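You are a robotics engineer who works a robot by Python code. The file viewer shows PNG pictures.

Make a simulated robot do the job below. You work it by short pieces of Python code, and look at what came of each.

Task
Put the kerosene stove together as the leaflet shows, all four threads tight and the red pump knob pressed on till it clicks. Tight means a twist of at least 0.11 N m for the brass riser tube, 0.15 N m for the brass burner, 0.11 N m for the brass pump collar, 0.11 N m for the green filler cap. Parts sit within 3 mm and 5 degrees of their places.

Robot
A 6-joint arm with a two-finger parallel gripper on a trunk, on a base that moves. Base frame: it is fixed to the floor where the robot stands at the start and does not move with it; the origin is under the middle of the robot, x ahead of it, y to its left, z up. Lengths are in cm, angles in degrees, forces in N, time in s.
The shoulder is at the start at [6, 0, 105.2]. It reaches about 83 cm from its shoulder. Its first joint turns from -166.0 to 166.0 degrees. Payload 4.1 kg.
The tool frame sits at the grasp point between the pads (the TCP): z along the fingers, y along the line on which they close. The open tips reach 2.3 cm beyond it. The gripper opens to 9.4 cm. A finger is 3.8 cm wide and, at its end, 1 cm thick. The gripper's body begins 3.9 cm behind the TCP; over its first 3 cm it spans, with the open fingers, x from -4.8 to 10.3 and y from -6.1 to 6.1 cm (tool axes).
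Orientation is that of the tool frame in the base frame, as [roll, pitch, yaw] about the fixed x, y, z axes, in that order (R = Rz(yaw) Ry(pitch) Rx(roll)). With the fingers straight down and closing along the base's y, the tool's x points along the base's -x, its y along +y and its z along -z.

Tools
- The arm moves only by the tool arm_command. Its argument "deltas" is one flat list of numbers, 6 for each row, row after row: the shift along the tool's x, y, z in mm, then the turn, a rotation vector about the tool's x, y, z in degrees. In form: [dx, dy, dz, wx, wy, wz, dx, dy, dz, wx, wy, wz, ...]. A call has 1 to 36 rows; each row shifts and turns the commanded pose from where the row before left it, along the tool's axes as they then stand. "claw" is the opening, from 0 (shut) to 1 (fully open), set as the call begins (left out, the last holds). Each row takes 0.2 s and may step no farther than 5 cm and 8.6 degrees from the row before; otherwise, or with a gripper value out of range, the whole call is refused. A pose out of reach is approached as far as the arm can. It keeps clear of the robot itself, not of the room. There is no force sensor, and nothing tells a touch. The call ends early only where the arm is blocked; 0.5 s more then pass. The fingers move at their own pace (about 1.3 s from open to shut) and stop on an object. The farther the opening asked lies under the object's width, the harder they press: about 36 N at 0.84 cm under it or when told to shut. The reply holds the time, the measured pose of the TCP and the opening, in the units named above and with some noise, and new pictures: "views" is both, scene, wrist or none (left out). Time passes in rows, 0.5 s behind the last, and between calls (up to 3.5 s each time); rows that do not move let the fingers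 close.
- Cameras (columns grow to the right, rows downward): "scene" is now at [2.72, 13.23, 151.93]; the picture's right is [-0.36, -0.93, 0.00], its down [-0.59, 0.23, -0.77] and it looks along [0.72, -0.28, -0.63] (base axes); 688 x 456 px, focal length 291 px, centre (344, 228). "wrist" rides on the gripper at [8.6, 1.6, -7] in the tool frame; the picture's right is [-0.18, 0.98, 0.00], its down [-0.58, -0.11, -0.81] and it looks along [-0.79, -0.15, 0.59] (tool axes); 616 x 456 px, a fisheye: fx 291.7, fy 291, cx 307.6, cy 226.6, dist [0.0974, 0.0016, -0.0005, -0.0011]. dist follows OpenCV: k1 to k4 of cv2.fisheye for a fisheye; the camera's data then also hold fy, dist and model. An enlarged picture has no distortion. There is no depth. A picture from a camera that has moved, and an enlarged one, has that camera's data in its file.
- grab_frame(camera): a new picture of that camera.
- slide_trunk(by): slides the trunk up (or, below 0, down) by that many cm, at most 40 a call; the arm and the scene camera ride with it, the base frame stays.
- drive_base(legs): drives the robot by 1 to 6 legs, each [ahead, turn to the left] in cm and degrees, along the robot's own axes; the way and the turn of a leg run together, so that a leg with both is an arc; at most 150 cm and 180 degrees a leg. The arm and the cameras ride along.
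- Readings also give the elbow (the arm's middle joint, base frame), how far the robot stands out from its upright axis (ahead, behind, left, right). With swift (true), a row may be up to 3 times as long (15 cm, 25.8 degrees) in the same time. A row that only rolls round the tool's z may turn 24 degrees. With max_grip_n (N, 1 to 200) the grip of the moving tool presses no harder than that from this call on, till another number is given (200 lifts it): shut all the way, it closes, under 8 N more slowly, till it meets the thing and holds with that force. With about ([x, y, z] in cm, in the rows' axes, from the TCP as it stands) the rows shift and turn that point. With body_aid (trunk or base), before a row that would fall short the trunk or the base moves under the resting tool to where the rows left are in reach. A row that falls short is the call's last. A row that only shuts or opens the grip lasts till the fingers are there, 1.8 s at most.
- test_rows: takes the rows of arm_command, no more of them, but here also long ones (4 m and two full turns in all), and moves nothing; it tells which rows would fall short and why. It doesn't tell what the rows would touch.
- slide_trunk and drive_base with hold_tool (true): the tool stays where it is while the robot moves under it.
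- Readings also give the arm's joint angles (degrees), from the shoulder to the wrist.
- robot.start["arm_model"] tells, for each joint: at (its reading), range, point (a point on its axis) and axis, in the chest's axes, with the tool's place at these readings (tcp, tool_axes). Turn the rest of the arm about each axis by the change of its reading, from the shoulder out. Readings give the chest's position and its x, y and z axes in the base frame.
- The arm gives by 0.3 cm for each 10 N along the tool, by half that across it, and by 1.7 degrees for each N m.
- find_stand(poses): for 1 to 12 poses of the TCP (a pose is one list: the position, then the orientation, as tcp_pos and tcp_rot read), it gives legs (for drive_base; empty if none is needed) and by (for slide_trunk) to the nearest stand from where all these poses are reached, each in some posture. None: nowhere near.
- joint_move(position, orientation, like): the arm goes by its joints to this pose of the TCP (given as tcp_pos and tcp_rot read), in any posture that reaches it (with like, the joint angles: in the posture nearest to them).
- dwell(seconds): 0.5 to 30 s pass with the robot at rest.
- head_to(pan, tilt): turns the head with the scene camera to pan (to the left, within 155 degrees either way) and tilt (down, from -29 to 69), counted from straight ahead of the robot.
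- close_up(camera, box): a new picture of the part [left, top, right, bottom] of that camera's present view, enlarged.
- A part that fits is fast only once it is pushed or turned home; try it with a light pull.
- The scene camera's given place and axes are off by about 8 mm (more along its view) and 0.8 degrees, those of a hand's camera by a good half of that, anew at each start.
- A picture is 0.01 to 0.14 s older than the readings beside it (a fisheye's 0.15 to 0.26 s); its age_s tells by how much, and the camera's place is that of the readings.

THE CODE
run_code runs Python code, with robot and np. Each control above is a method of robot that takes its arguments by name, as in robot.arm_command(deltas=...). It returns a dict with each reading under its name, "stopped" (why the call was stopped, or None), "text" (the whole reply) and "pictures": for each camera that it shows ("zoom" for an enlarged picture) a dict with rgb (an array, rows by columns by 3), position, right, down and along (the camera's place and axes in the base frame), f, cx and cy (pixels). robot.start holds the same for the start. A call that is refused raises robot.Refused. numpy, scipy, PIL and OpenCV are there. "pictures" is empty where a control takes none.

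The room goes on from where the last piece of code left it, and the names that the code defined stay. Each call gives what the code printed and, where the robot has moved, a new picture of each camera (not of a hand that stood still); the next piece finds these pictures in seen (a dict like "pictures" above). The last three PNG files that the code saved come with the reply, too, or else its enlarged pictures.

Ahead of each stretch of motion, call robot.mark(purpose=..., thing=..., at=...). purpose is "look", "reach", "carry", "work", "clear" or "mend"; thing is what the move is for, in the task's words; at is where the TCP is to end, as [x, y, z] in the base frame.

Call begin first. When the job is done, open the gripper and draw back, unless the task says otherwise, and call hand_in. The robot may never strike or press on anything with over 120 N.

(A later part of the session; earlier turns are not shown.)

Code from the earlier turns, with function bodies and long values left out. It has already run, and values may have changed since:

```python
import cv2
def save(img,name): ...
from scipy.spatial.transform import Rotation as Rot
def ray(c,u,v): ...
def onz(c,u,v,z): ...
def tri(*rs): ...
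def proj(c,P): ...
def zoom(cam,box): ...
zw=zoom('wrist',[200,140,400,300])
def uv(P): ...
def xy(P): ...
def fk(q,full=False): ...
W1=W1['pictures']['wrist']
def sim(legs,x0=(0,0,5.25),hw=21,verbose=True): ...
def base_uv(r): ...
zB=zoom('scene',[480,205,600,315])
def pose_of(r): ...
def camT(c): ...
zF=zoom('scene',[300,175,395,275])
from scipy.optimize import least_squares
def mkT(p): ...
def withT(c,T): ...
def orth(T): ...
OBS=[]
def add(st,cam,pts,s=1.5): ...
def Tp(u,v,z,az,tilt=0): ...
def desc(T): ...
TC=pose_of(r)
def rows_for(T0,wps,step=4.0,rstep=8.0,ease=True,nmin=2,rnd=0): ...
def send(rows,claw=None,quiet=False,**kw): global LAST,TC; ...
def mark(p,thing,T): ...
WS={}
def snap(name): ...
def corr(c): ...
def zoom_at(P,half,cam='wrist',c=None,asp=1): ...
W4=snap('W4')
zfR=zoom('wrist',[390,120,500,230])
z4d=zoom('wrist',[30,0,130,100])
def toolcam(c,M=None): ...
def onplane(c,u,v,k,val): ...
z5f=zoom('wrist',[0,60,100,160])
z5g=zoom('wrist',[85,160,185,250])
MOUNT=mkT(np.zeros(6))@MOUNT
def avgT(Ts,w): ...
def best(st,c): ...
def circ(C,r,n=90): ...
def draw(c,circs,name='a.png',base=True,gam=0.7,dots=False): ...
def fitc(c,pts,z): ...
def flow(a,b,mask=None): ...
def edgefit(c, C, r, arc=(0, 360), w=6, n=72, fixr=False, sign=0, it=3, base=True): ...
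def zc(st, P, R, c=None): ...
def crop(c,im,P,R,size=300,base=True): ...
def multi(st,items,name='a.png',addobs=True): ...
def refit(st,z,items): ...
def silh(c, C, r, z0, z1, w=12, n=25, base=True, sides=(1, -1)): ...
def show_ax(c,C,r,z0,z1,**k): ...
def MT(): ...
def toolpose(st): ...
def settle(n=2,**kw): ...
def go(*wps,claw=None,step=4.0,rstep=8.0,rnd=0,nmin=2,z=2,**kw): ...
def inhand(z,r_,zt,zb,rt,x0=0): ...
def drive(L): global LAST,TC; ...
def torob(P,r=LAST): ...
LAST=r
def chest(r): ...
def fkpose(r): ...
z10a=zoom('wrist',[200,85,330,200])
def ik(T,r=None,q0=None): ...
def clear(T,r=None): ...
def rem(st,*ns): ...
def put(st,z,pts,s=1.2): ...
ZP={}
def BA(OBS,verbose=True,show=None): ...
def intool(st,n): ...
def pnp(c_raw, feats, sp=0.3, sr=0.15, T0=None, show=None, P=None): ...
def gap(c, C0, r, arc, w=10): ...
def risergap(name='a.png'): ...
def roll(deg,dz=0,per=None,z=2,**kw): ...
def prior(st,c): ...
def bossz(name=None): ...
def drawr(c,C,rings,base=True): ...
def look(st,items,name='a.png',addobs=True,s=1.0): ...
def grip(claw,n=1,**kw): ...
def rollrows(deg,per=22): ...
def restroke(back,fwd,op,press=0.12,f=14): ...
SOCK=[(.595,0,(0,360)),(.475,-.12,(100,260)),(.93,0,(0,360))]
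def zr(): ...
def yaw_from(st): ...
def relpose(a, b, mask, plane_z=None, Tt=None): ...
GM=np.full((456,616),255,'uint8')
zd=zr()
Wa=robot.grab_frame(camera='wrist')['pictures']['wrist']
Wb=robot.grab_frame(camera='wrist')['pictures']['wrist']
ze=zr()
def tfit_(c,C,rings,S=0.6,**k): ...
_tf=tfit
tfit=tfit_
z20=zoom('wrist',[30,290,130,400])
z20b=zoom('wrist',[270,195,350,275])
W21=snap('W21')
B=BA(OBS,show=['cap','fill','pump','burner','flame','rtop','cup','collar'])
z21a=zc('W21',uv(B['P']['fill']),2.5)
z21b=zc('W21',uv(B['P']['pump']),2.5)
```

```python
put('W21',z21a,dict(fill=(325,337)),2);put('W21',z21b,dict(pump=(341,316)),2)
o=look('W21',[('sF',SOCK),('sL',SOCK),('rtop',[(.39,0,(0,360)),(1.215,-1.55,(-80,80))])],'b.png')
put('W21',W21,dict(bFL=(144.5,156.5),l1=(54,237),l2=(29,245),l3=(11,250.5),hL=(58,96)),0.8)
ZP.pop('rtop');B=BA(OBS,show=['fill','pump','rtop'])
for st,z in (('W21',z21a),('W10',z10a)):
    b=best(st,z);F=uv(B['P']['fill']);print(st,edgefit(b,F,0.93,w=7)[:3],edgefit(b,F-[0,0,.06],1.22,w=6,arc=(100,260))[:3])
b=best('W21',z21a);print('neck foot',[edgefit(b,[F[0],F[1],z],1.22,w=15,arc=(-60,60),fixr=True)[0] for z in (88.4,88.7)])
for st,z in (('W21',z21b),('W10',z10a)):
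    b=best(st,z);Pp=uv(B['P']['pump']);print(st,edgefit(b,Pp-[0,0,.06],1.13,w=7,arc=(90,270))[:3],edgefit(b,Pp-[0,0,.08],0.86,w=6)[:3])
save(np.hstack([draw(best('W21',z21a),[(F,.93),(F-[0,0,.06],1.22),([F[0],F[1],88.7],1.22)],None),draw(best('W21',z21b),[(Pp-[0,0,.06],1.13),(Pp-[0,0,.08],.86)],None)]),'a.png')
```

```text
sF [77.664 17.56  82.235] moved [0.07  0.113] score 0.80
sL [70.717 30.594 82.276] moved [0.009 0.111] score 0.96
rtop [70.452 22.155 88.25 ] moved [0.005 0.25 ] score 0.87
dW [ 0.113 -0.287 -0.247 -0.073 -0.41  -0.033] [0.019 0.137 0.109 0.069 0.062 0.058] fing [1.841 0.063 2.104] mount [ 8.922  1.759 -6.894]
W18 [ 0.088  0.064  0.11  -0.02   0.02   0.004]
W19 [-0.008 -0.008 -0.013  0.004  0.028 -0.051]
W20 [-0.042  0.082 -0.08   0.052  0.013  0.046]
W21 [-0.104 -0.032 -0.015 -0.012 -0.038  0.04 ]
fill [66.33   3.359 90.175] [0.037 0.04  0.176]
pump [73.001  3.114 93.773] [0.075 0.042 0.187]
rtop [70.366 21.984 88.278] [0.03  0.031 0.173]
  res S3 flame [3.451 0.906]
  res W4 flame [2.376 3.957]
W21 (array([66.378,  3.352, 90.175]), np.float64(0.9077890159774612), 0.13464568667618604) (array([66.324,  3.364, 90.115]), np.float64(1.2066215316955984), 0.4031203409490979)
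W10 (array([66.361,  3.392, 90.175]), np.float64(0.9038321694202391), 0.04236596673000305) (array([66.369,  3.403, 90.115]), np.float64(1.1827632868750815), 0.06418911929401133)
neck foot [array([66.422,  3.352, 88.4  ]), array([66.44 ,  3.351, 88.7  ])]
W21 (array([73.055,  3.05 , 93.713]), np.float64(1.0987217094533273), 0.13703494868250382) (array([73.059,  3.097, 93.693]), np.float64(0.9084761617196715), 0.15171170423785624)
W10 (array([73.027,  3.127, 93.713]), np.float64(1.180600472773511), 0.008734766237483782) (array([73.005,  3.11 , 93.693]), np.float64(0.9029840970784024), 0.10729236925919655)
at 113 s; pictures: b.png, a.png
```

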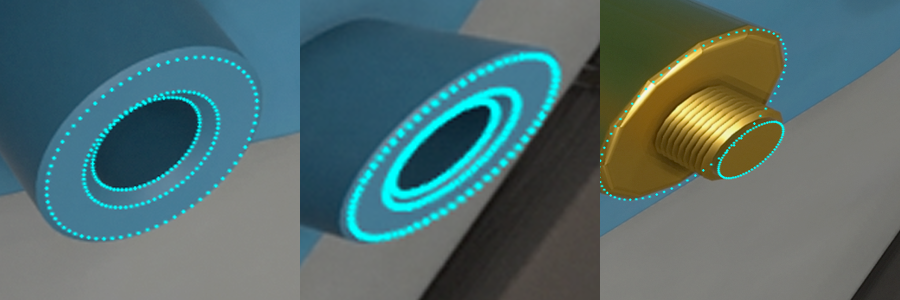

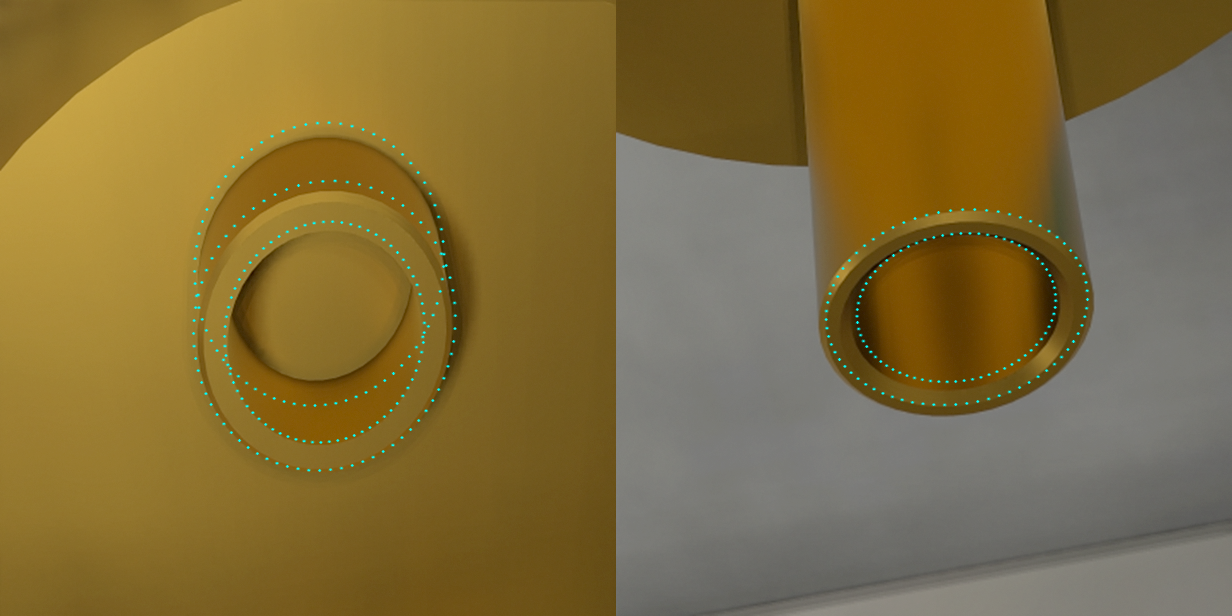

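```python
FILL=[(.905,0,(0,360)),(1.13,0,(0,360)),(1.19,-.06,(-110,110))];PUMP=[(1.19,-.06,(-110,110)),(1.13,0,(0,360)),(1.0,0,(0,360)),(.905,-.1,(90,270))]
def relook(st,z,items):
    b=best(st,z);t=[]
    for n,rings in items:
        P=uv(B['P'][n]);C,sc,px=tfit(b,P,rings,0.2);put(st,z,{n:px},1.0);t.append(crop(b,drawr(b,C,rings),C,1.5));print(st,n,C-P,sc)
    return t
t=relook('W21',z21a,[('fill',FILL)])+relook('W21',z21b,[('pump',PUMP)])+relook('W10',z10a,[('fill',FILL),('pump',PUMP)]);save(np.hstack(t),'b.png')
B=BA(OBS,show=['fill','pump','rtop','cap'])
def drive(L):
    global TC,LAST
    r0=LAST;r=robot.drive_base(legs=L);bu=base_uv(r);print(r['stopped'],'base',bu[0],bu[2],round(bu[1],2),round(bu[3],2))
    def yaw(T): return np.degrees(np.arctan2(T[1,0],T[0,0]))
    P=chest(r)@np.linalg.inv(chest(r0))@TC
    d=desc(avgT([P,pose_of(r),fkpose(r)],[1,1.5,1]));d0=desc(TC)
    TC=Tp(d[0],d[1],d0[2],d[3]);LAST=r;print('TC',desc(TC),'meas-TC',desc(pose_of(r))-desc(TC),r['joint angles'])
    return r
def shift(vs,ut=9.85):
    # drive so that the shoulder stands at v=vs, holding the line u=ut with heading 90
    bu=base_uv(LAST);u0,v0=(bu[0]+bu[2])/2;h=(bu[1]+bu[3])/2;d=vs-6-v0
    hm=90-np.degrees((ut-u0)/d);hm=np.clip(hm,89,91)   # mean heading wanted
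    turn=np.clip(2*(hm-h),89.6-h,90.6-h)
    return drive([[round(float(d),1),round(float(turn),2)]])
r=shift(-24)
print(clear(Tp(43.3,-50.9,82,-130)),clear(Tp(66.35,3.37,91.5,-90)))
rows=rows_for(TC,[Tp(46,-48,92,-125),Tp(43.3,-50.9,82,-165)]);print(robot.test_rows(deltas=rows.ravel().tolist())['text'])
```

```text
W21 fill [ 0.048 -0.007  0.   ] 0.7950987103209111
W21 pump [ 0.076 -0.019  0.   ] 0.8372354845960458
W10 fill [0.04  0.032 0.   ] 0.8252816085865005
W10 pump [0.028 0.008 0.   ] 0.9503508682820092
dW [ 0.115 -0.29  -0.246 -0.082 -0.416 -0.036] [0.019 0.137 0.109 0.068 0.062 0.058] fing [1.841 0.062 2.104] mount [ 8.923  1.761 -6.891]
W18 [ 0.088  0.068  0.113 -0.021  0.02   0.004]
W19 [-0.008 -0.006 -0.01   0.003  0.03  -0.054]
W20 [-0.042  0.085 -0.076  0.054  0.016  0.041]
W21 [-0.084 -0.046 -0.009 -0.014 -0.045  0.045]
cap [ 43.334 -50.851  80.522] [0.212 0.124 0.332]
fill [66.363  3.371 90.207] [0.035 0.037 0.176]
pump [73.047  3.114 93.79 ] [0.055 0.039 0.179]
rtop [70.365 21.986 88.28 ] [0.029 0.031 0.173]
  res S3 flame [3.487 0.87 ]
  res W4 flame [2.401 3.907]
None base [ 10.684 -31.464] [ 10.269 -30.99 ] 91.05 90.6
TC [ 69.617 -28.276 102.    175.474   0.      0.   ] meas-TC [ 0.459 -0.06   0.29  -0.024  1.296 -0.103] [93.7, 55.0, 0.0, 60.4, -0.1, 63.5, 1.5]
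(array([129.,  56.,   0., 105.,  -0.,  18., -88.]), np.float64(0.0), 'forearm', np.float64(41.6), 'elbow', np.float64(43.4), 'upper', np.float64(43.9)) (array([ 64.,  75.,   0.,  41.,   0.,  64., -63.]), np.float64(0.0), 'forearm', np.float64(10.5), 'elbow', np.float64(15.4), 'upper', np.float64(21.9))
every row is in reach
at 115 s; pictures: scene, wrist, b.png
```

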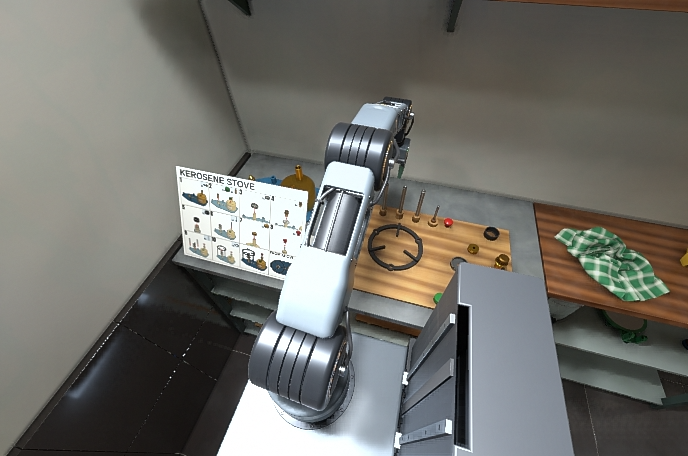

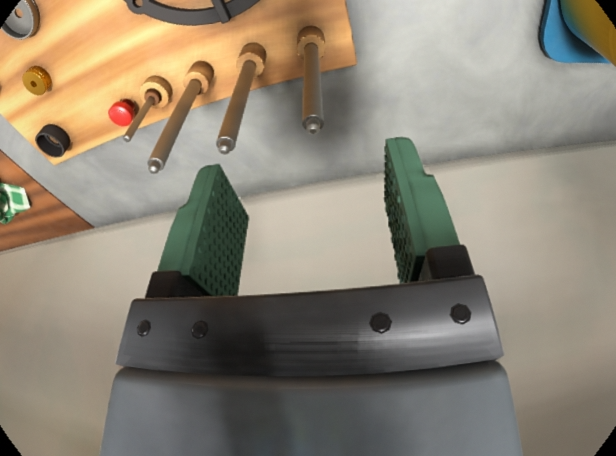

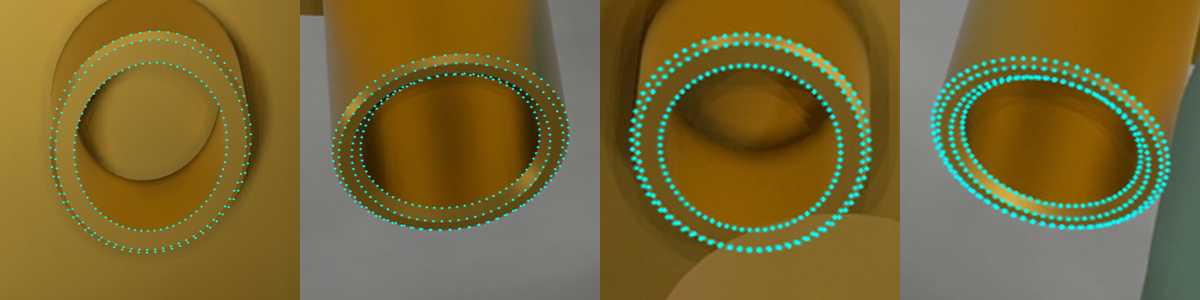

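```python
print(LAST['text'])
r=robot.dwell(seconds=0.5);print(r['text']);print(desc(pose_of(r)),desc(fkpose(r)),base_uv(r))
```

```text
time_s: 115.4
tcp_pos: [67.19, -34.63, 102.29]
tcp_rot: [180.0, 1.3, 170.2]
opening: 6.59
joint angles: [93.7, 55.0, 0.0, 60.4, -0.1, 63.5, 1.5]
elbow: [35.69, -29.67, 130.85]
trunk travel left (down, up): [-58.9, 0.1]
robot x, y, heading: [7.76, -32.31, 85.8]
stands out: [26.3, 25.5, 26.9, 64.3]
chest position: [7.39, -31.8, 116.08]
chest axes: [[0.0811, 0.9967, 0.0001], [-0.9967, 0.0811, -0.0038], [-0.0038, 0.0002, 1.0]]
head pan, tilt: [-74.9, 52.1]
time_s: 115.9
tcp_pos: [65.35, -34.46, 103.73]
tcp_rot: [-180.0, 2.4, 170.1]
opening: 6.59
joint angles: [93.7, 52.1, 0.0, 64.4, -0.1, 61.9, 1.6]
elbow: [34.79, -29.91, 132.18]
trunk travel left (down, up): [-58.9, 0.1]
robot x, y, heading: [7.75, -32.3, 85.8]
stands out: [26.3, 25.5, 27.0, 62.3]
chest position: [6.16, -31.77, 116.05]
chest axes: [[0.0826, 0.9966, 0.0002], [-0.9965, 0.0826, -0.0135], [-0.0135, 0.0009, 0.9999]]
head pan, tilt: [-74.9, 52.1]
[ 68.229 -28.336 103.73  175.35    2.391  -0.195] [ 68.18  -28.381 103.697 175.246   2.368  -0.158] (array([ 10.673, -31.455]), 91.05, array([  9.041, -31.073]), np.float64(90.51205190895419))
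at 116 s; pictures: scene, wrist
```

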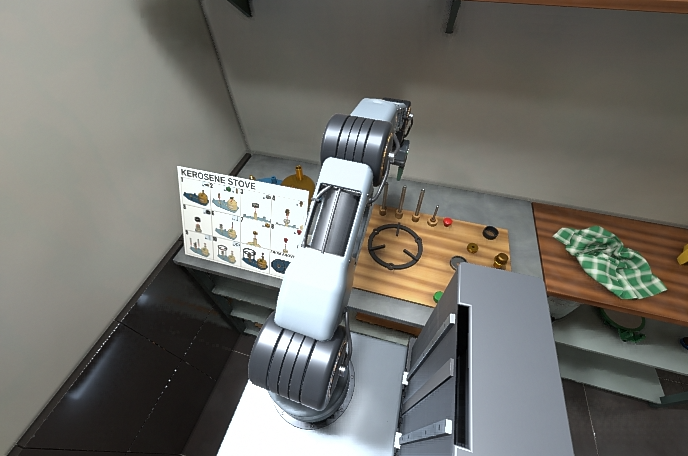

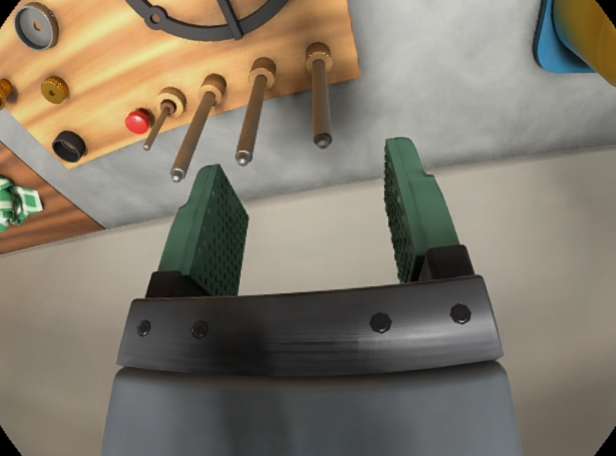

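```python
for i in range(3):
    r=robot.dwell(seconds=0.7);print(r['time_s'],desc(pose_of(r)),r['joint angles'],r['chest axes'][2],r['chest position'],r['robot x, y, heading'])
```

```text
116.6 [ 68.569 -28.425 103.4   175.45    2.292  -0.182] [93.8, 52.6, 0.0, 63.8, -0.1, 62.1, 1.5] [-0.0118, 0.0008, 0.9999] [6.35, -31.91, 116.06] [7.74, -32.36, 85.9]
117.3 [ 68.575 -28.384 103.33  175.35    2.093  -0.17 ] [93.8, 52.6, 0.0, 63.8, -0.1, 62.1, 1.5] [-0.0107, 0.0008, 0.9999] [6.49, -31.79, 116.1] [7.74, -32.36, 85.9]
118.0 [ 68.616 -28.391 103.3   175.35    2.093  -0.17 ] [93.8, 52.6, 0.0, 63.8, -0.1, 62.1, 1.5] [-0.0104, 0.0007, 0.9999] [6.53, -31.79, 116.09] [7.73, -32.35, 85.8]
at 118 s; pictures: scene, wrist
```

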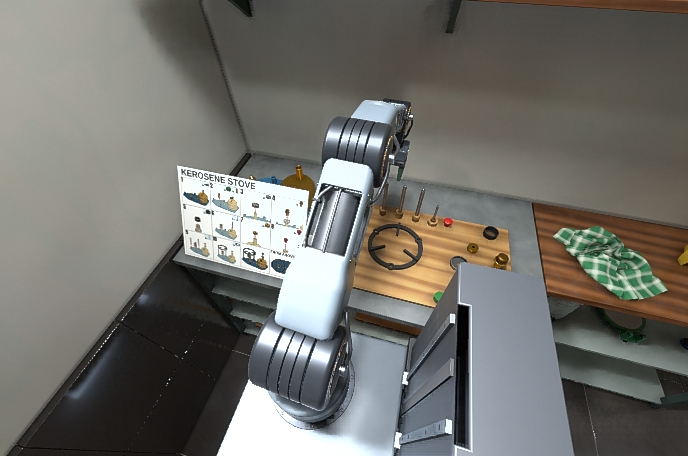

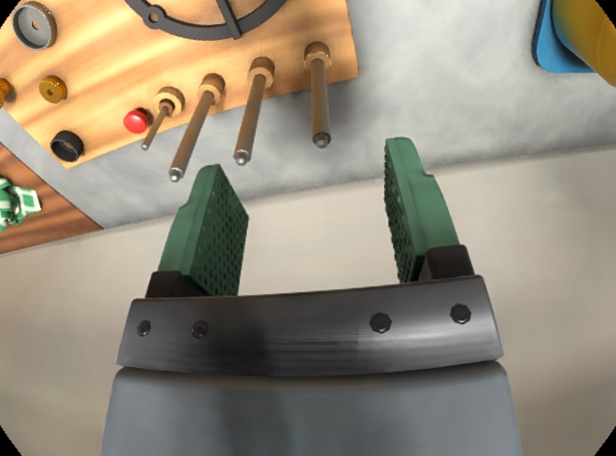

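```python
LAST=r;TC=avgT([pose_of(r),fkpose(r)],[1,1])
robot.mark(purpose='mend',thing='base clear of the bench',at=[round(float(x),1) for x in xy([67,-51,102])])
for L in ([[-4,-4.5]],[[-12,0]]):
    r=robot.drive_base(legs=L);print(r['stopped'],r['time_s'],base_uv(r),desc(pose_of(r)),r['joint angles'],r['chest axes'][2],r['stands out']);LAST=r
    if r['stopped']: break
```

```text
None 119.5 (array([ 10.059, -35.478]), 86.05, array([ 10.124, -35.101]), np.float64(85.81687717074337)) [ 68.346 -37.263 103.27  170.65    2.17   -0.357] [93.8, 49.7, 0.0, 68.1, -0.1, 60.2, 1.4] [-0.0009, 0.0, 1.0] [26.3, 25.9, 26.8, 62.8]
None 121.3 (array([  9.407, -46.856]), 85.85, array([  9.532, -46.905]), np.float64(85.81122529168144)) [ 67.44  -49.145 103.29  170.55    1.972  -0.328] [93.9, 49.4, 0.0, 68.3, -0.1, 60.2, 1.4] [0.0, -0.0004, 1.0] [26.3, 25.5, 26.8, 62.8]
at 121 s; pictures: scene, wrist
```

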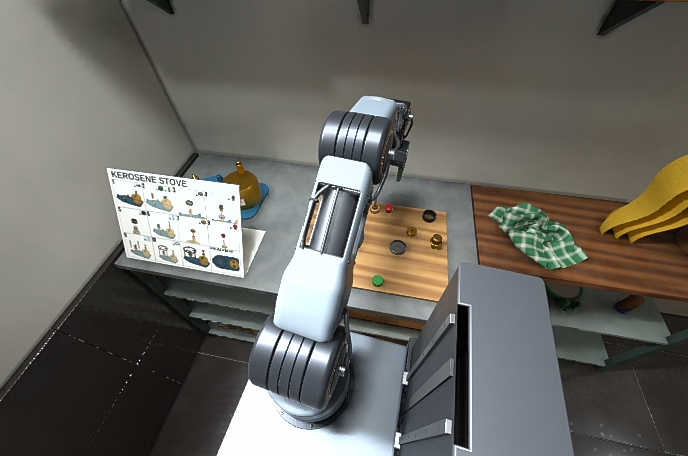

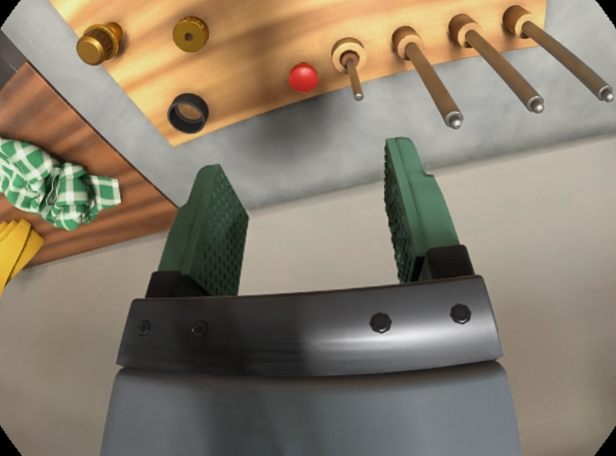

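```python
TC=avgT([pose_of(LAST),fkpose(LAST)],[1,1.5])
c=toolcam(zfR);print([onplane(c,*p,0,1.85)-[0,4.705,0] for p in [(288,135),(388,300),(430,305),(600,612)]],[onplane(toolcam(W4),*p,0,1.85)-[0,4.705,0] for p in [(510,240),(523,270)]])
def shift(vs):
    # shoulder to v=vs on a line 1 cm clear of the bench, parallel to it
    bu=base_uv(LAST);u0,v0=(bu[0]+bu[2])/2;h=(bu[1]+bu[3])/2;d=vs-6-v0;ut=9.25+0.0105*(vs-6)
    hm=float(np.clip(90-np.degrees((ut-u0)/d),87,92));L=[]
    if abs(hm-h)>0.25: L.append([round(np.sign(d)*1.0,1),round(hm-h,2)]);d-=np.sign(d)
    L.append([round(float(d),1),0]);print('legs',L,'from',round(u0,2),round(v0,1),round(h,2),'to u',round(ut,2))
    r=drive(L);print('chest z',r['chest axes'][2]);return r
mark('reach','green filler cap',Tp(43.3,-50.85,81.9,-115))
go(Tp(52,-50,99,178),Tp(43.6,-50.6,89.5,-178),claw=0.66,rnd=1)
W22=snap('W22');z22=zc('W22',[43.3,-50.85,80.2],3.2)
```

```text
[array([1.85 , 0.942, 1.951]), array([1.85 , 1.065, 0.021]), array([ 1.85 ,  1.304, -0.079]), array([ 1.85 ,  1.348, -2.66 ])] [array([ 1.85 ,  1.481, -2.875]), array([ 1.85 ,  1.507, -3.842])]
t 123.6 cmd [ 43.6 -50.6  89.5 182.   -0.    0. ] meas-cmd [-0.179  0.011  0.44   0.05   0.293  0.211] open 6.2 q [102.0, 36.8, 0.0, 126.2, 0.7, 16.9, -18.8] trunk 0.1
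["joints allow a turn about the tool's z of: [190.0, -150.0]"]
at 124 s; pictures: scene, wrist, 241_zoom.png
```

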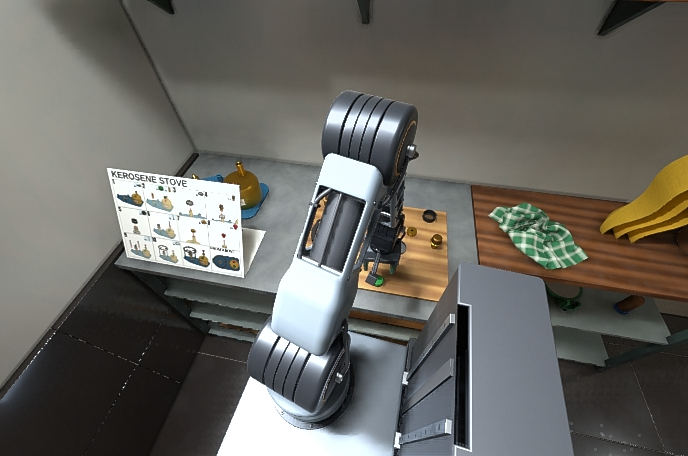

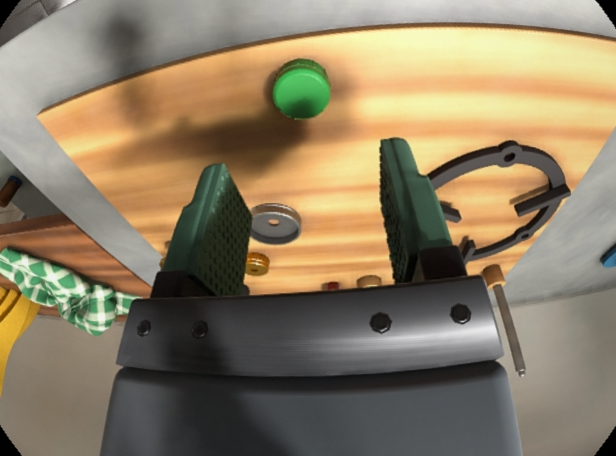

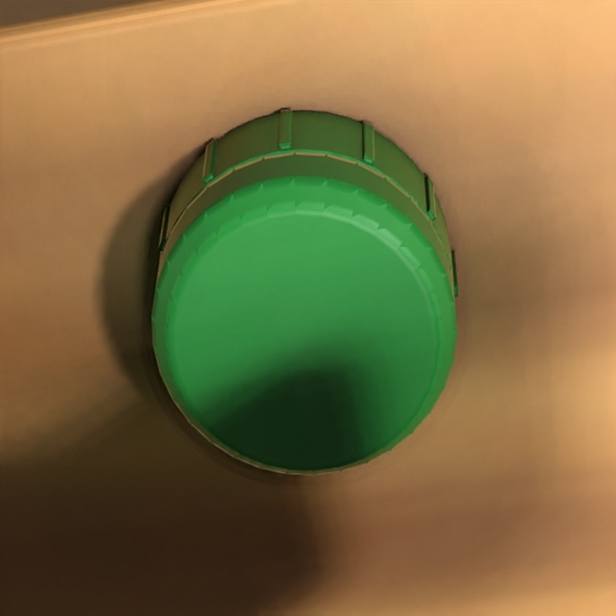

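```python
print(desc(fkpose(LAST))-desc(TC),desc(camT(W22)@np.linalg.inv(MOUNT))-desc(TC))
WS['W22']['contact']=True
HOLE=[(.51,0,(0,360))]
look('W22',[('hN',HOLE),('hL',HOLE),('cup',[(.553,0,(0,360))])],'b.png')
put('W22',W22,dict(l3=(521.5,375.5)),0.8)
for s in ('W0','S4','W1'): rem(s,'cap')
B=BA(OBS,show=['hN','cup'])
print(desc(toolpose('W22'))-desc(TC))
b=best('W22',z22)
Cb,rb,e,_=edgefit(b,uv(onz(b,311,255,79.3)),1.8,arc=(-70,70),w=20);print(Cb,rb,e)
print(fitc(b,[(157,270),(152,320),(170,400),(240,460),(305,475),(380,455),(440,385),(457,315),(440,245),(400,200),(300,177),(220,200)],80.9))
for zt_ in (80.6,80.9,81.2):
    C,r_,_=fitc(b,[(157,270),(152,320),(170,400),(240,460),(305,475),(380,455),(440,385),(457,315),(440,245),(400,200),(300,177),(220,200)],zt_);print(uv(C),r_)
C,r_,_=fitc(b,[(175,195),(215,140),(255,118),(320,111),(370,122),(425,172),(445,220)],79.3);print(uv(C),r_)
```

```text
[-0.07   0.059  0.37  -0.056  0.156  0.176] [0.038 0.126 0.308 0.055 0.033 0.339]
hN [ 50.263 -35.039  80.099] moved [0.011 0.073] score 1.35
hL [ 63.022 -27.613  80.13 ] moved [0.107 0.144] score 1.38
cup [ 56.802 -56.001  79.577] moved [ 0.03  -0.079] score 0.85
dW [ 0.114 -0.29  -0.24  -0.067 -0.413 -0.034] [0.019 0.137 0.109 0.067 0.061 0.056] fing [1.84  0.061 2.107] mount [ 8.917  1.759 -6.888]
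W19 [-0.008 -0.007 -0.012  0.003  0.031 -0.056]
W20 [-0.042  0.084 -0.078  0.053  0.018  0.038]
W21 [-0.082 -0.047 -0.006 -0.014 -0.045  0.043]
W22 [ 0.029 -0.035  0.105  0.009 -0.017  0.02 ]
cup [ 56.772 -55.955  79.544] [0.059 0.05  0.183]
hN [ 50.24  -35.109  80.103] [0.054 0.046 0.179]
  res W4 flame [2.29 3.59]
  res W22 l3 [-90.835  13.778]
[-0.004  0.085  0.282  0.027  0.155  0.282]
[ 43.068 -50.803  79.3  ] 1.6780286015653008 0.3148206035077244
(array([ 38.214, -54.52 ,  80.9  ]), np.float64(1.705516353605476), np.float64(0.03488816017177977))
[ 43.204 -50.827  80.6  ] 1.7379968876517093
[ 43.043 -50.794  80.9  ] 1.705516353605476
[ 42.882 -50.762  81.2  ] 1.6730358195595385
[ 43.055 -50.783  79.3  ] 1.6735463255875596
at 124 s; pictures: b.png
```

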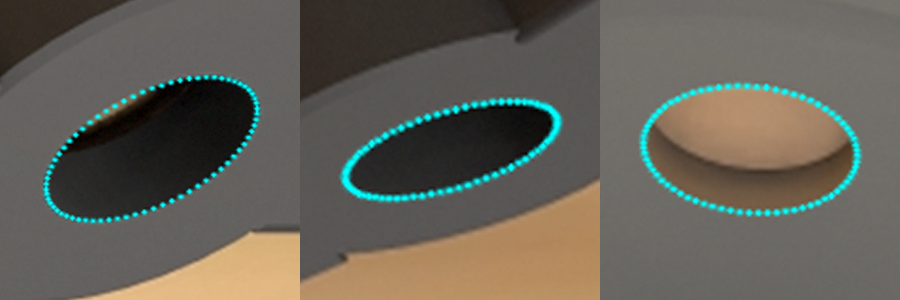

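```python
rem('W22','l3');put('W22',W22,dict(l1=(521.5,375.5)),0.8);B=BA(OBS,verbose=False)
TC=orth(toolpose('W22'));print(desc(TC))
b=best('W22',z22);C,r_,_=fitc(b,[(175,195),(215,140),(255,118),(320,111),(370,122),(425,172),(445,220)],79.3);CAP=uv(C);print(CAP,r_)
go(Tp(CAP[0],CAP[1],84.6,-128),Tp(CAP[0],CAP[1],81.9,-120),step=2.0,claw=5.4/9.4)
W23=snap('W23');z23=zoom('wrist',[225,85,385,245])
draw(toolcam(z23),[([0,0,2.6],1.68),([0,0,1.02],1.7)],base=False);
```

```text
[ 43.605 -50.506  89.782 182.051   0.151   0.251]
[ 43.062 -50.781  79.3  ] 1.6732787187019424
t 126.1 cmd [  43.062  -50.781   81.9   -120.      -0.       0.   ] meas-cmd [-0.096 -0.101 -0.39   0.05  -0.186 -0.123] open 5.41 q [102.3, 52.1, 0.0, 120.7, -2.0, 7.4, -74.5] trunk 0.1
["joints allow a turn about the tool's z of: [250.0, -100.0]"]
at 126 s; pictures: scene, wrist, a.png
```

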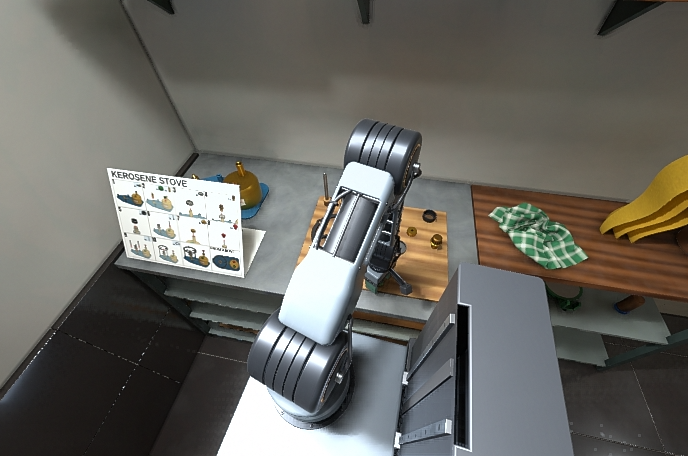

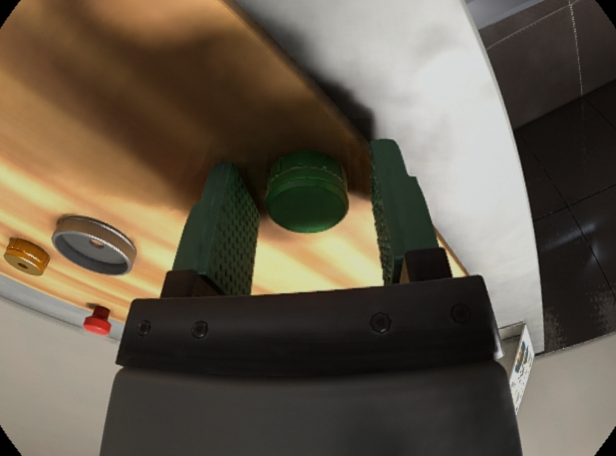

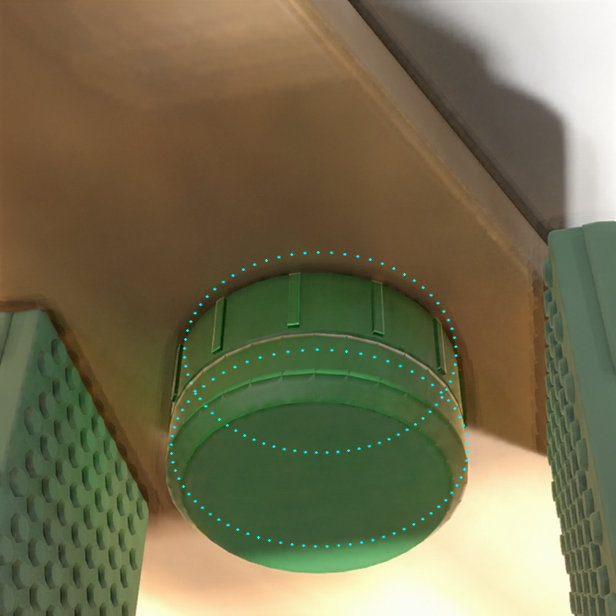

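```python
def tfit3(c,C,rings,S=0.3,base=False):
    # search x,y,z by coordinate descent on the ring template
    C=np.array(C,float);v=(C-c['position'])/np.linalg.norm(C-c['position']);best_=None
    for t in np.arange(-0.6,0.61,0.05):
        C1,sc,px=_tf(c,C+t*v,rings,0.06 if best_ else S,base=False)
        if best_ is None: C=C1-t*v
        if best_ is None or sc>best_[1]: best_=(C1,sc)
    return best_
b=best('W22',z22)
def rz(c,C,pts,mode):
    # for pixels on the near (mode 1) or far (-1) side: line of (r,z) pairs
    out=[]
    for p in pts:
        o,d=ray(c,*p);e=(o[:2]-C[:2]);e/=np.linalg.norm(e);s0=(o[:2]-C[:2])@e;sl=(d[:2]@e)/d[2];out.append((s0,o[2],sl))
    return out
c=toolcam(z23);Cb=xy(CAP)
l1,l2=np.array(ray(c,167,452)[1]),np.array(ray(c,468,452)[1]);a1,a2=np.arctan2(l1[1],-l1[0]),np.arctan2(l2[1],-l2[0])
b1,b2=ray(b,152,325)[1],ray(b,457,315)[1];ang=np.arccos(b1[:2]@b2[:2]/np.linalg.norm(b1[:2])/np.linalg.norm(b2[:2]));rr_=np.linalg.norm(Cb[:2]-b['position'][:2])*np.sin(ang/2)
D=rr_/np.sin(abs(a1-a2)/2);be=(a1+a2)/2;print('r',rr_,'axis',c['position'][:2]+D*np.array([-np.cos(be),np.sin(be)]))
for z_ in (2.1,2.25,2.4): print(edgefit(c,[0,0,z_],1.675,arc=(-60,60),w=14,fixr=True,base=False)[:3])
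print(desc(fkpose(LAST))-desc(TC),desc(camT(W23)@np.linalg.inv(MOUNT))-desc(TC))
WS['W23']['contact']=True
o=look('W23',[('cup',[(.553,0,(0,360))])],'b.png');put('W23',W23,dict(collar=(23,266)),1)
B=BA(OBS,verbose=False);print(desc(toolpose('W23'))-desc(TC),np.linalg.inv(toolpose('W23'))@np.r_[Cb,1])
```

```text
r 1.6783673160316173 axis [0.192 0.023]
(array([ 0.128, -0.004,  2.1  ]), 1.675, 0.12245776124134247)
(array([ 0.014, -0.031,  2.25 ]), 1.675, 0.3078790678519392)
(array([-0.104, -0.056,  2.4  ]), 1.675, 0.2801050068424701)
[ 0.073  0.005 -0.352 -0.008 -0.261 -0.183] [ 0.057 -0.04  -0.423  0.039 -0.389 -0.215]
cup [ 56.295 -55.975  79.56 ] moved [-0.471 -0.029] score 0.67
[ 0.069 -0.087 -0.299  0.044 -0.26  -0.164] [-0.051  0.097  2.301  1.   ]
at 126 s; pictures: b.png
```

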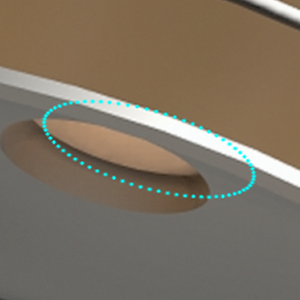

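```python
rem('W23','cup','collar');B=BA(OBS,verbose=False)
def nudge(d):
    # correct my estimate of the commanded pose by (du,dv,dz,daz,tilt u,tilt v); moves nothing
    global TC
    T=TC.copy();T[:3,3]+=xy(d[:3]);w=xy([d[5],-d[4],d[3]]) if len(d)>3 else np.zeros(3)
    T[:3,:3]=Rot.from_rotvec(np.radians(w)).as_matrix()@T[:3,:3];TC=T
print(desc(TC));nudge([0.03,-0.06,-0.33,0,-0.22,-0.2]);print(desc(TC))
d=desc(TC);go(Tp(d[0],d[1],d[2]+0.27,d[3]),z=0,quiet=True)
grip(0,n=3,max_grip_n=16)
z24=zoom('wrist',[225,85,385,245]);c=toolcam(z24)
for z_ in (2.4,2.5,2.6): print(edgefit(c,[0,0,z_],1.675,arc=(-60,60),w=14,fixr=True,base=False)[:3])
draw(c,[([0,0,2.5],1.675),([0,0,.92],1.69)],base=False);
```

```text
[  43.062  -50.781   81.9   -120.      -0.       0.   ]
[  43.092  -50.841   81.57  -120.      -0.22    -0.2  ]
["joints allow a turn about the tool's z of: [250.0, -100.0]"]
t 129.0 cmd [  43.092  -50.841   81.84  -120.      -0.       0.   ] meas-cmd [-0.113  0.031  0.1   -0.15  -0.1   -0.173] open 3.26 q [102.4, 51.4, 0.0, 121.2, -1.3, 7.4, -75.2] trunk 0.1
["joints allow a turn about the tool's z of: [250.0, -100.0]"]
(array([0.111, 0.002, 2.4  ]), 1.675, 0.30133648070410163)
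(array([ 0.04 , -0.016,  2.5  ]), 1.675, 0.1049648338269048)
(array([-0.036, -0.029,  2.6  ]), 1.675, 0.5280617501405942)
at 129 s; pictures: scene, wrist, a.png
```

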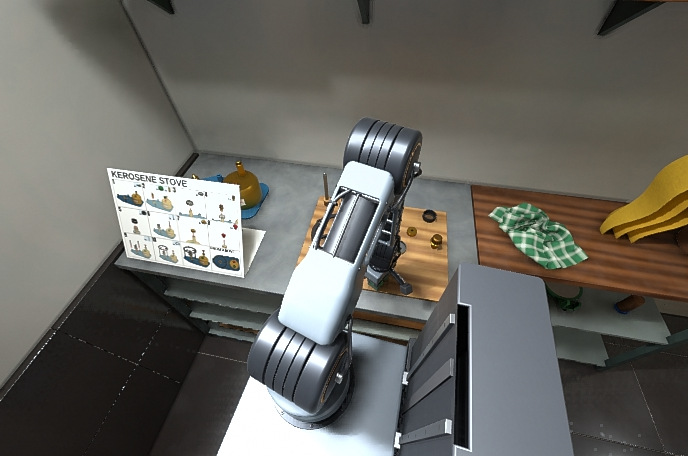

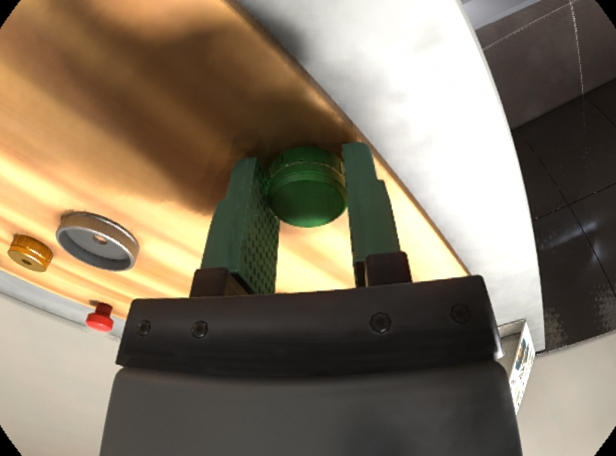

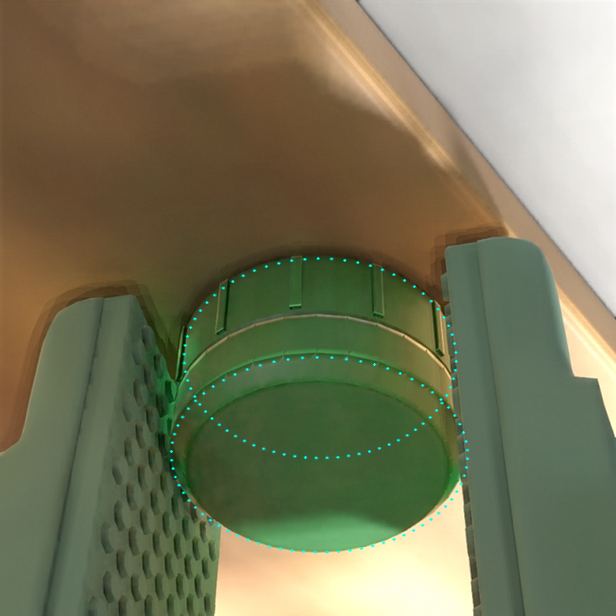

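```python
mark('carry','green filler cap',Tp(66.36,3.37,92,0))
d=desc(TC);go(Tp(d[0],d[1],86,-120),Tp(52,-45,98,-112),Tp(61,-34,102,-100),rnd=1,z=0)
r=shift(-24)
print(clear(Tp(66.36,3.37,91.5,-90)))
```

```text
t 131.7 cmd [  61.  -34.  102. -100.   -0.    0.] meas-cmd [-0.092 -0.12  -0.2    0.15  -0.051 -0.296] open 3.26 q [78.1, 39.7, 0.0, 88.7, -0.3, 51.7, -72.2] trunk 0.1
["joints allow a turn about the tool's z of: [240.0, -100.0]"]
legs [[np.float64(1.0), np.float64(5.96)], [15.9, 0]] from 9.46 -46.9 85.83 to u 8.94
None base [  9.122 -29.549] [  8.96  -29.755] 92.05 91.83
TC [ 58.649 -11.552 102.    -93.889  -0.      0.   ] meas-TC [-0.116 -0.001 -0.18   0.039 -0.013 -0.2  ] [78.0, 39.6, 0.0, 88.7, -0.2, 51.7, -72.2]
chest z [0.0001, 0.0004, 1.0]
(array([ 67.,  77.,   0.,  36.,   0.,  67., -65.]), np.float64(0.0), 'forearm', np.float64(9.9), 'elbow', np.float64(14.6), 'upper', np.float64(21.3))
at 134 s; pictures: scene, wrist
```

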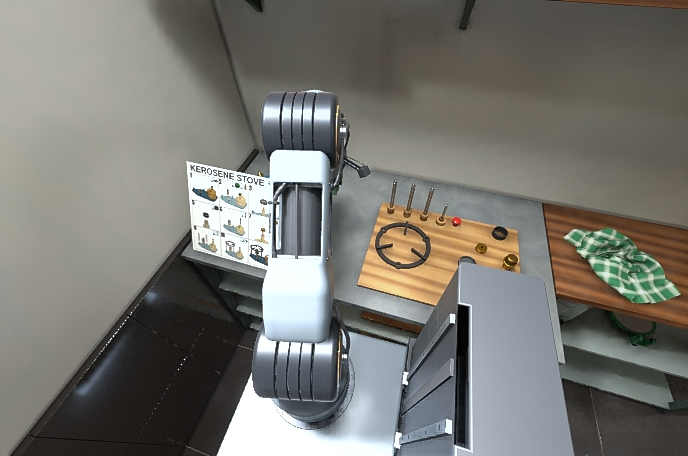

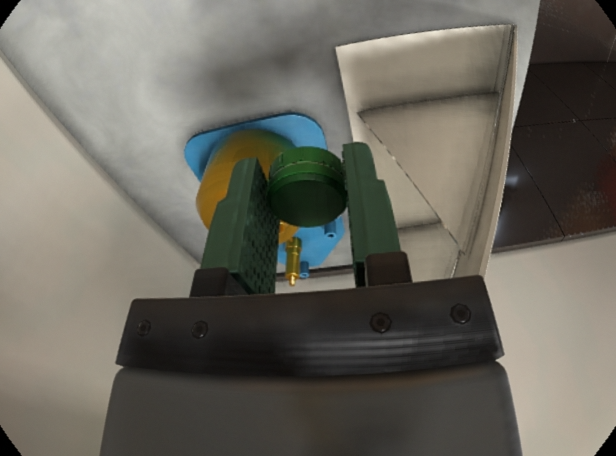

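```python
W24=snap('W24');print('leaflet corner px',proj(best('W24',W24),B['P']['lTR']))
F=uv(B['P']['fill'])
go(Tp(63,-6,101,-70),Tp(F[0],F[1],96.8,8),rnd=1,z=3)
W25=snap('W25')
o=look('W25',[('fill',FILL),('sN',SOCK)],'b.png')
```

```text
leaflet corner px [[472.314 288.927]]
t 137.5 cmd [66.365  3.375 96.8    8.     0.    -0.   ] meas-cmd [-0.03   0.049  0.03  -0.15   0.099  0.014] open 3.26 q [66.6, 71.3, 0.0, 38.4, 0.0, 70.1, -162.6] trunk 0.1
["joints allow a turn about the tool's z of: [330.0, -10.0]"]
fill [66.151  3.379 90.203] moved [-0.214  0.004] score 1.21
sN [62.682 18.019 82.242] moved [-0.16   0.007] score 0.95
at 138 s; pictures: scene, wrist, b.png
```

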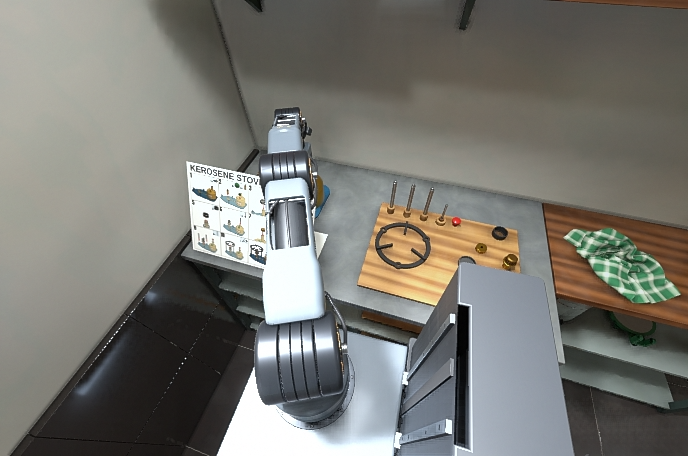

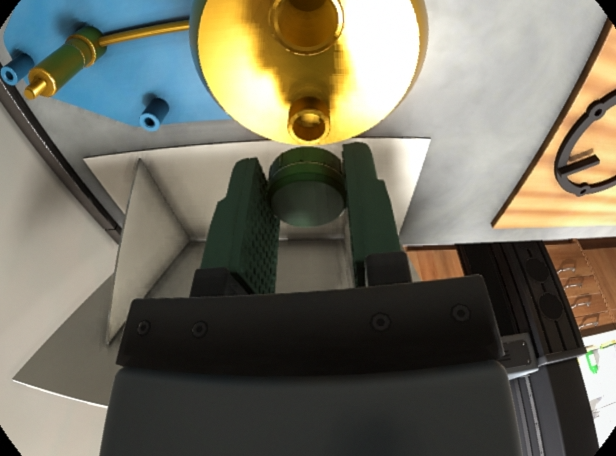

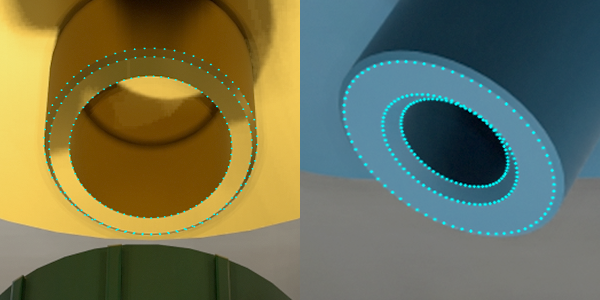

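```python
RT=[(.39,0,(0,360))]
o=look('W25',[('rtop',RT),('sL',SOCK),('pump',[(1.13,0,(115,245)),(1.0,0,(120,240)),(.905,-.1,(120,240))]),('hN',HOLE)],'b.png')
import time;t0=time.time();B=BA(OBS,show=['fill','pump']);print(time.time()-t0)
print(intool('W25','fill'),desc(toolpose('W25'))-desc(TC))
```

```text
rtop [70.238 21.997 88.274] moved [-0.129  0.009] score 1.08
sL [70.563 30.505 82.242] moved [-0.137  0.023] score 1.04
pump [72.789  3.126 93.788] moved [-0.258  0.009] score 0.79
hN [ 49.975 -35.278  80.093] moved [-0.263 -0.169] score 1.61
dW [ 0.126 -0.291 -0.275 -0.068 -0.453 -0.051] [0.015 0.137 0.106 0.053 0.048 0.044] fing [1.846 0.074 2.114] mount [ 8.943  1.776 -6.907]
W22 [ 0.039 -0.02   0.111  0.007 -0.017 -0.017]
W25 [ 0.017 -0.079 -0.058  0.017 -0.008 -0.023]
fill [66.322  3.358 90.258] [0.026 0.029 0.172]
pump [72.943  3.1   93.89 ] [0.026 0.031 0.172]
  res S3 flame [3.57  0.867]
  res W4 flame [2.58  3.707]
31.92734408378601
[-0.17  -0.     6.516] [ 0.117  0.007 -0.026 -0.075  0.078 -0.002]
at 138 s; pictures: b.png
```

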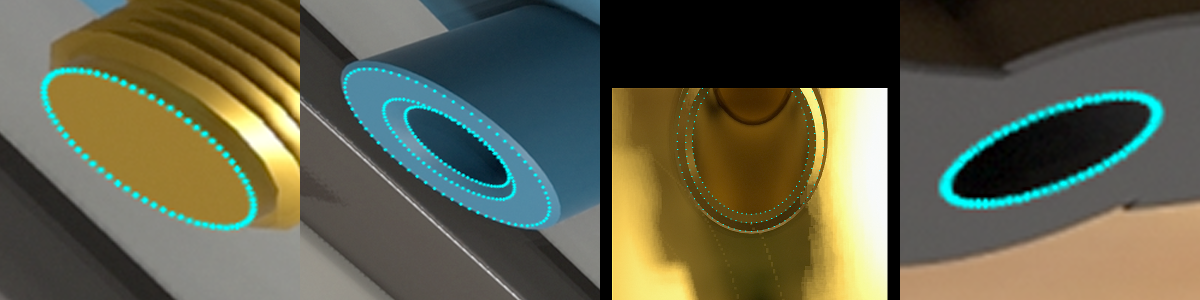

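```python
rem('W25','pump')
def station(st,sp=None,verbose=True):
    # pose of one view against the fixed map
    oo=[o for o in OBS if o[0]==st and o[2] in B['P']];T0,k=prior(st,WS[st]['cam']);sg=np.array([.12,.12,.12,.1,.1,.1])*k*1.5;dW=mkT(B['dW'])
    e=lambda x:np.concatenate([(proj(withT(o[1],T0@mkT(x)@dW),B['P'][o[2]])[0]-[o[3],o[4]])/o[5] for o in oo])
    def f(x): r=e(x)/2;return np.r_[x/sg,r/(1+(r/2.5)**2)**.25]
    o=least_squares(f,np.zeros(6));B['CP'][st]=T0@mkT(o.x)@dW;B['N'][st]=o.x
    if verbose: print(st,'tool-cmd',wrap(desc(toolpose(st))-desc(WS[st]['TC'])),'res',dict(zip([o_[2] for o_ in oo],e(o.x).reshape(-1,2).round(1).tolist())))
def wrap(d): d=d.copy();d[3]=(d[3]+180)%360-180;return d
def toolshift(dx,dy,dz=0): return TC@mkT([dx,dy,dz,0,0,0])
T1=toolshift(-.19,.02,3.3);T2=toolshift(-.19,.02,4.67)
go(T1,step=1.3,z=0,quiet=True);go(T2,step=.35)
def zcap(): return zoom('wrist',[240,105,375,240])
za=zcap();W26=snap('W26');WS['W26']['contact']=True
look('W26',[('rtop',RT),('sN',SOCK)],'b.png');station('W26')
save(za['rgb'],'a.png')
```

```text
["joints allow a turn about the tool's z of: [330.0, -10.0]"]
t 140.7 cmd [66.179  3.329 92.13   8.     0.    -0.   ] meas-cmd [ 0.142  0.024  0.3   -0.15   0.184  0.126] open 3.26 q [66.6, 75.5, 0.0, 38.1, 0.0, 66.2, -162.6] trunk 0.1
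["joints allow a turn about the tool's z of: [330.0, -10.0]"]
rtop [69.813 21.323 88.277] moved [-0.551 -0.664] score 0.41
sN [62.851 18.064 82.238] moved [0.037 0.055] score 0.95
W26 tool-cmd [ 0.945 -0.165  0.764 -0.28   0.168  0.034] res {'rtop': [-2.5, -3.8], 'sN': [53.6, 29.2]}
at 141 s; pictures: scene, wrist, b.png, a.png
```

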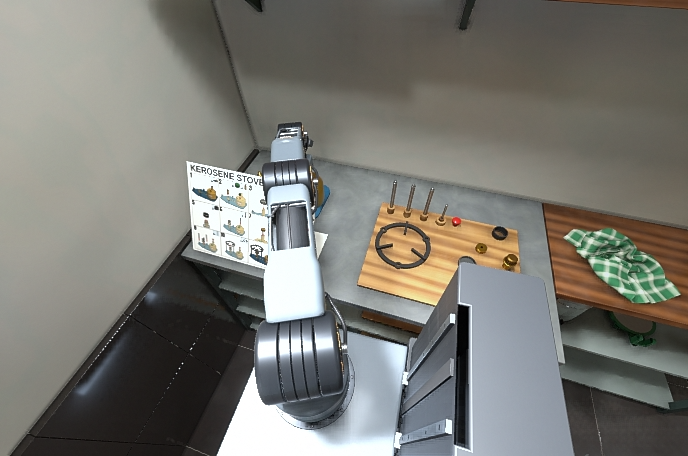

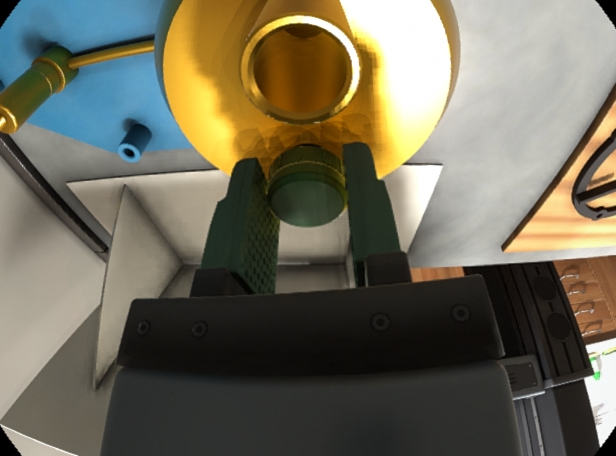

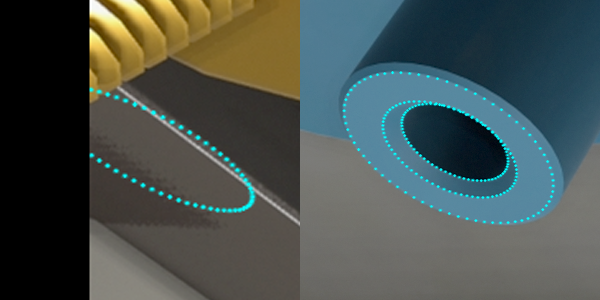

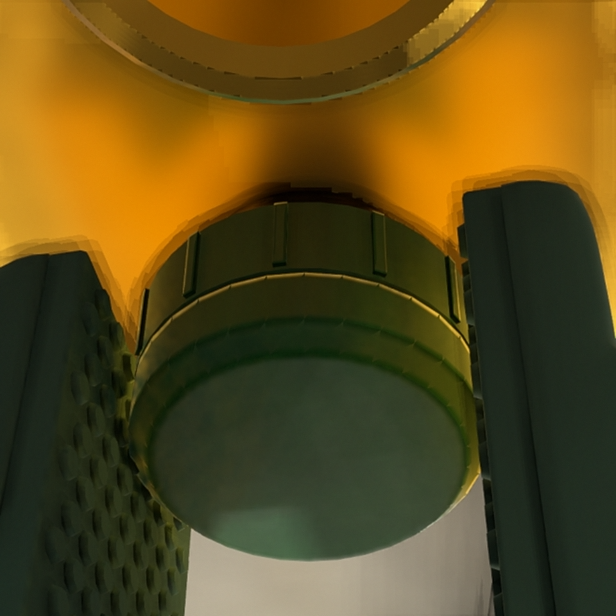

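```python
rem('W26','rtop');B['CP'].pop('W26')
look('W26',[('pump',PUMP),('sN',SOCK)],'b.png');station('W26')
print('neck in tool',intool('W26','fill'))
def capin(z):
    c=toolcam(z);return edgefit(c,[0.04,0,2.5],1.675,arc=(-60,60),w=8,fixr=True,base=False)[:3]
print(capin(za))
```

```text
pump [72.987  3.166 93.89 ] moved [0.044 0.067] score 1.19
sN [62.851 18.064 82.238] moved [0.037 0.055] score 0.96
W26 tool-cmd [ 0.156 -0.003  0.22  -0.153  0.262  0.035] res {'pump': [0.1, 0.1], 'sN': [-0.1, -0.1]}
neck in tool [-0.018 -0.034  2.091]
(array([ 0.066, -0.009,  2.5  ]), 1.675, 0.4003893075704299)
at 141 s; pictures: b.png
```

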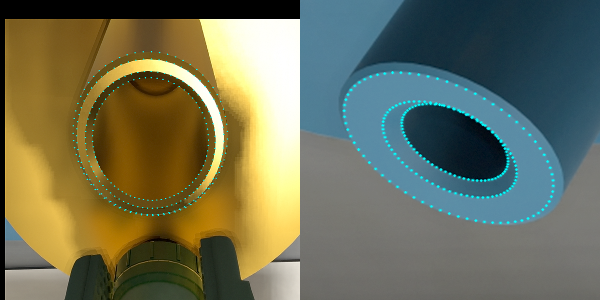

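```python
mark('work','green filler cap',TC)
roll(170,per=18,max_grip_n=14)
zb_=zcap();W27=snap('W27');WS['W27']['contact']=True
save(np.hstack([za['rgb'],zb_['rgb']]),'a.png');print(capin(zb_))
```

```text
t 143.4 cmd [  66.179    3.329   92.13  -162.       0.      -0.   ] meas-cmd [0.169 0.057 0.11  0.25  0.159 0.158] open 3.26 q [66.5, 75.9, 0.0, 37.5, -0.1, 66.4, 7.1] trunk 0.1
["joints allow a turn about the tool's z of: [160.0, -180.0]"]
(array([ 0.047, -0.012,  2.5  ]), 1.675, 0.33691933541034047)
at 143 s; pictures: scene, wrist, a.png
```

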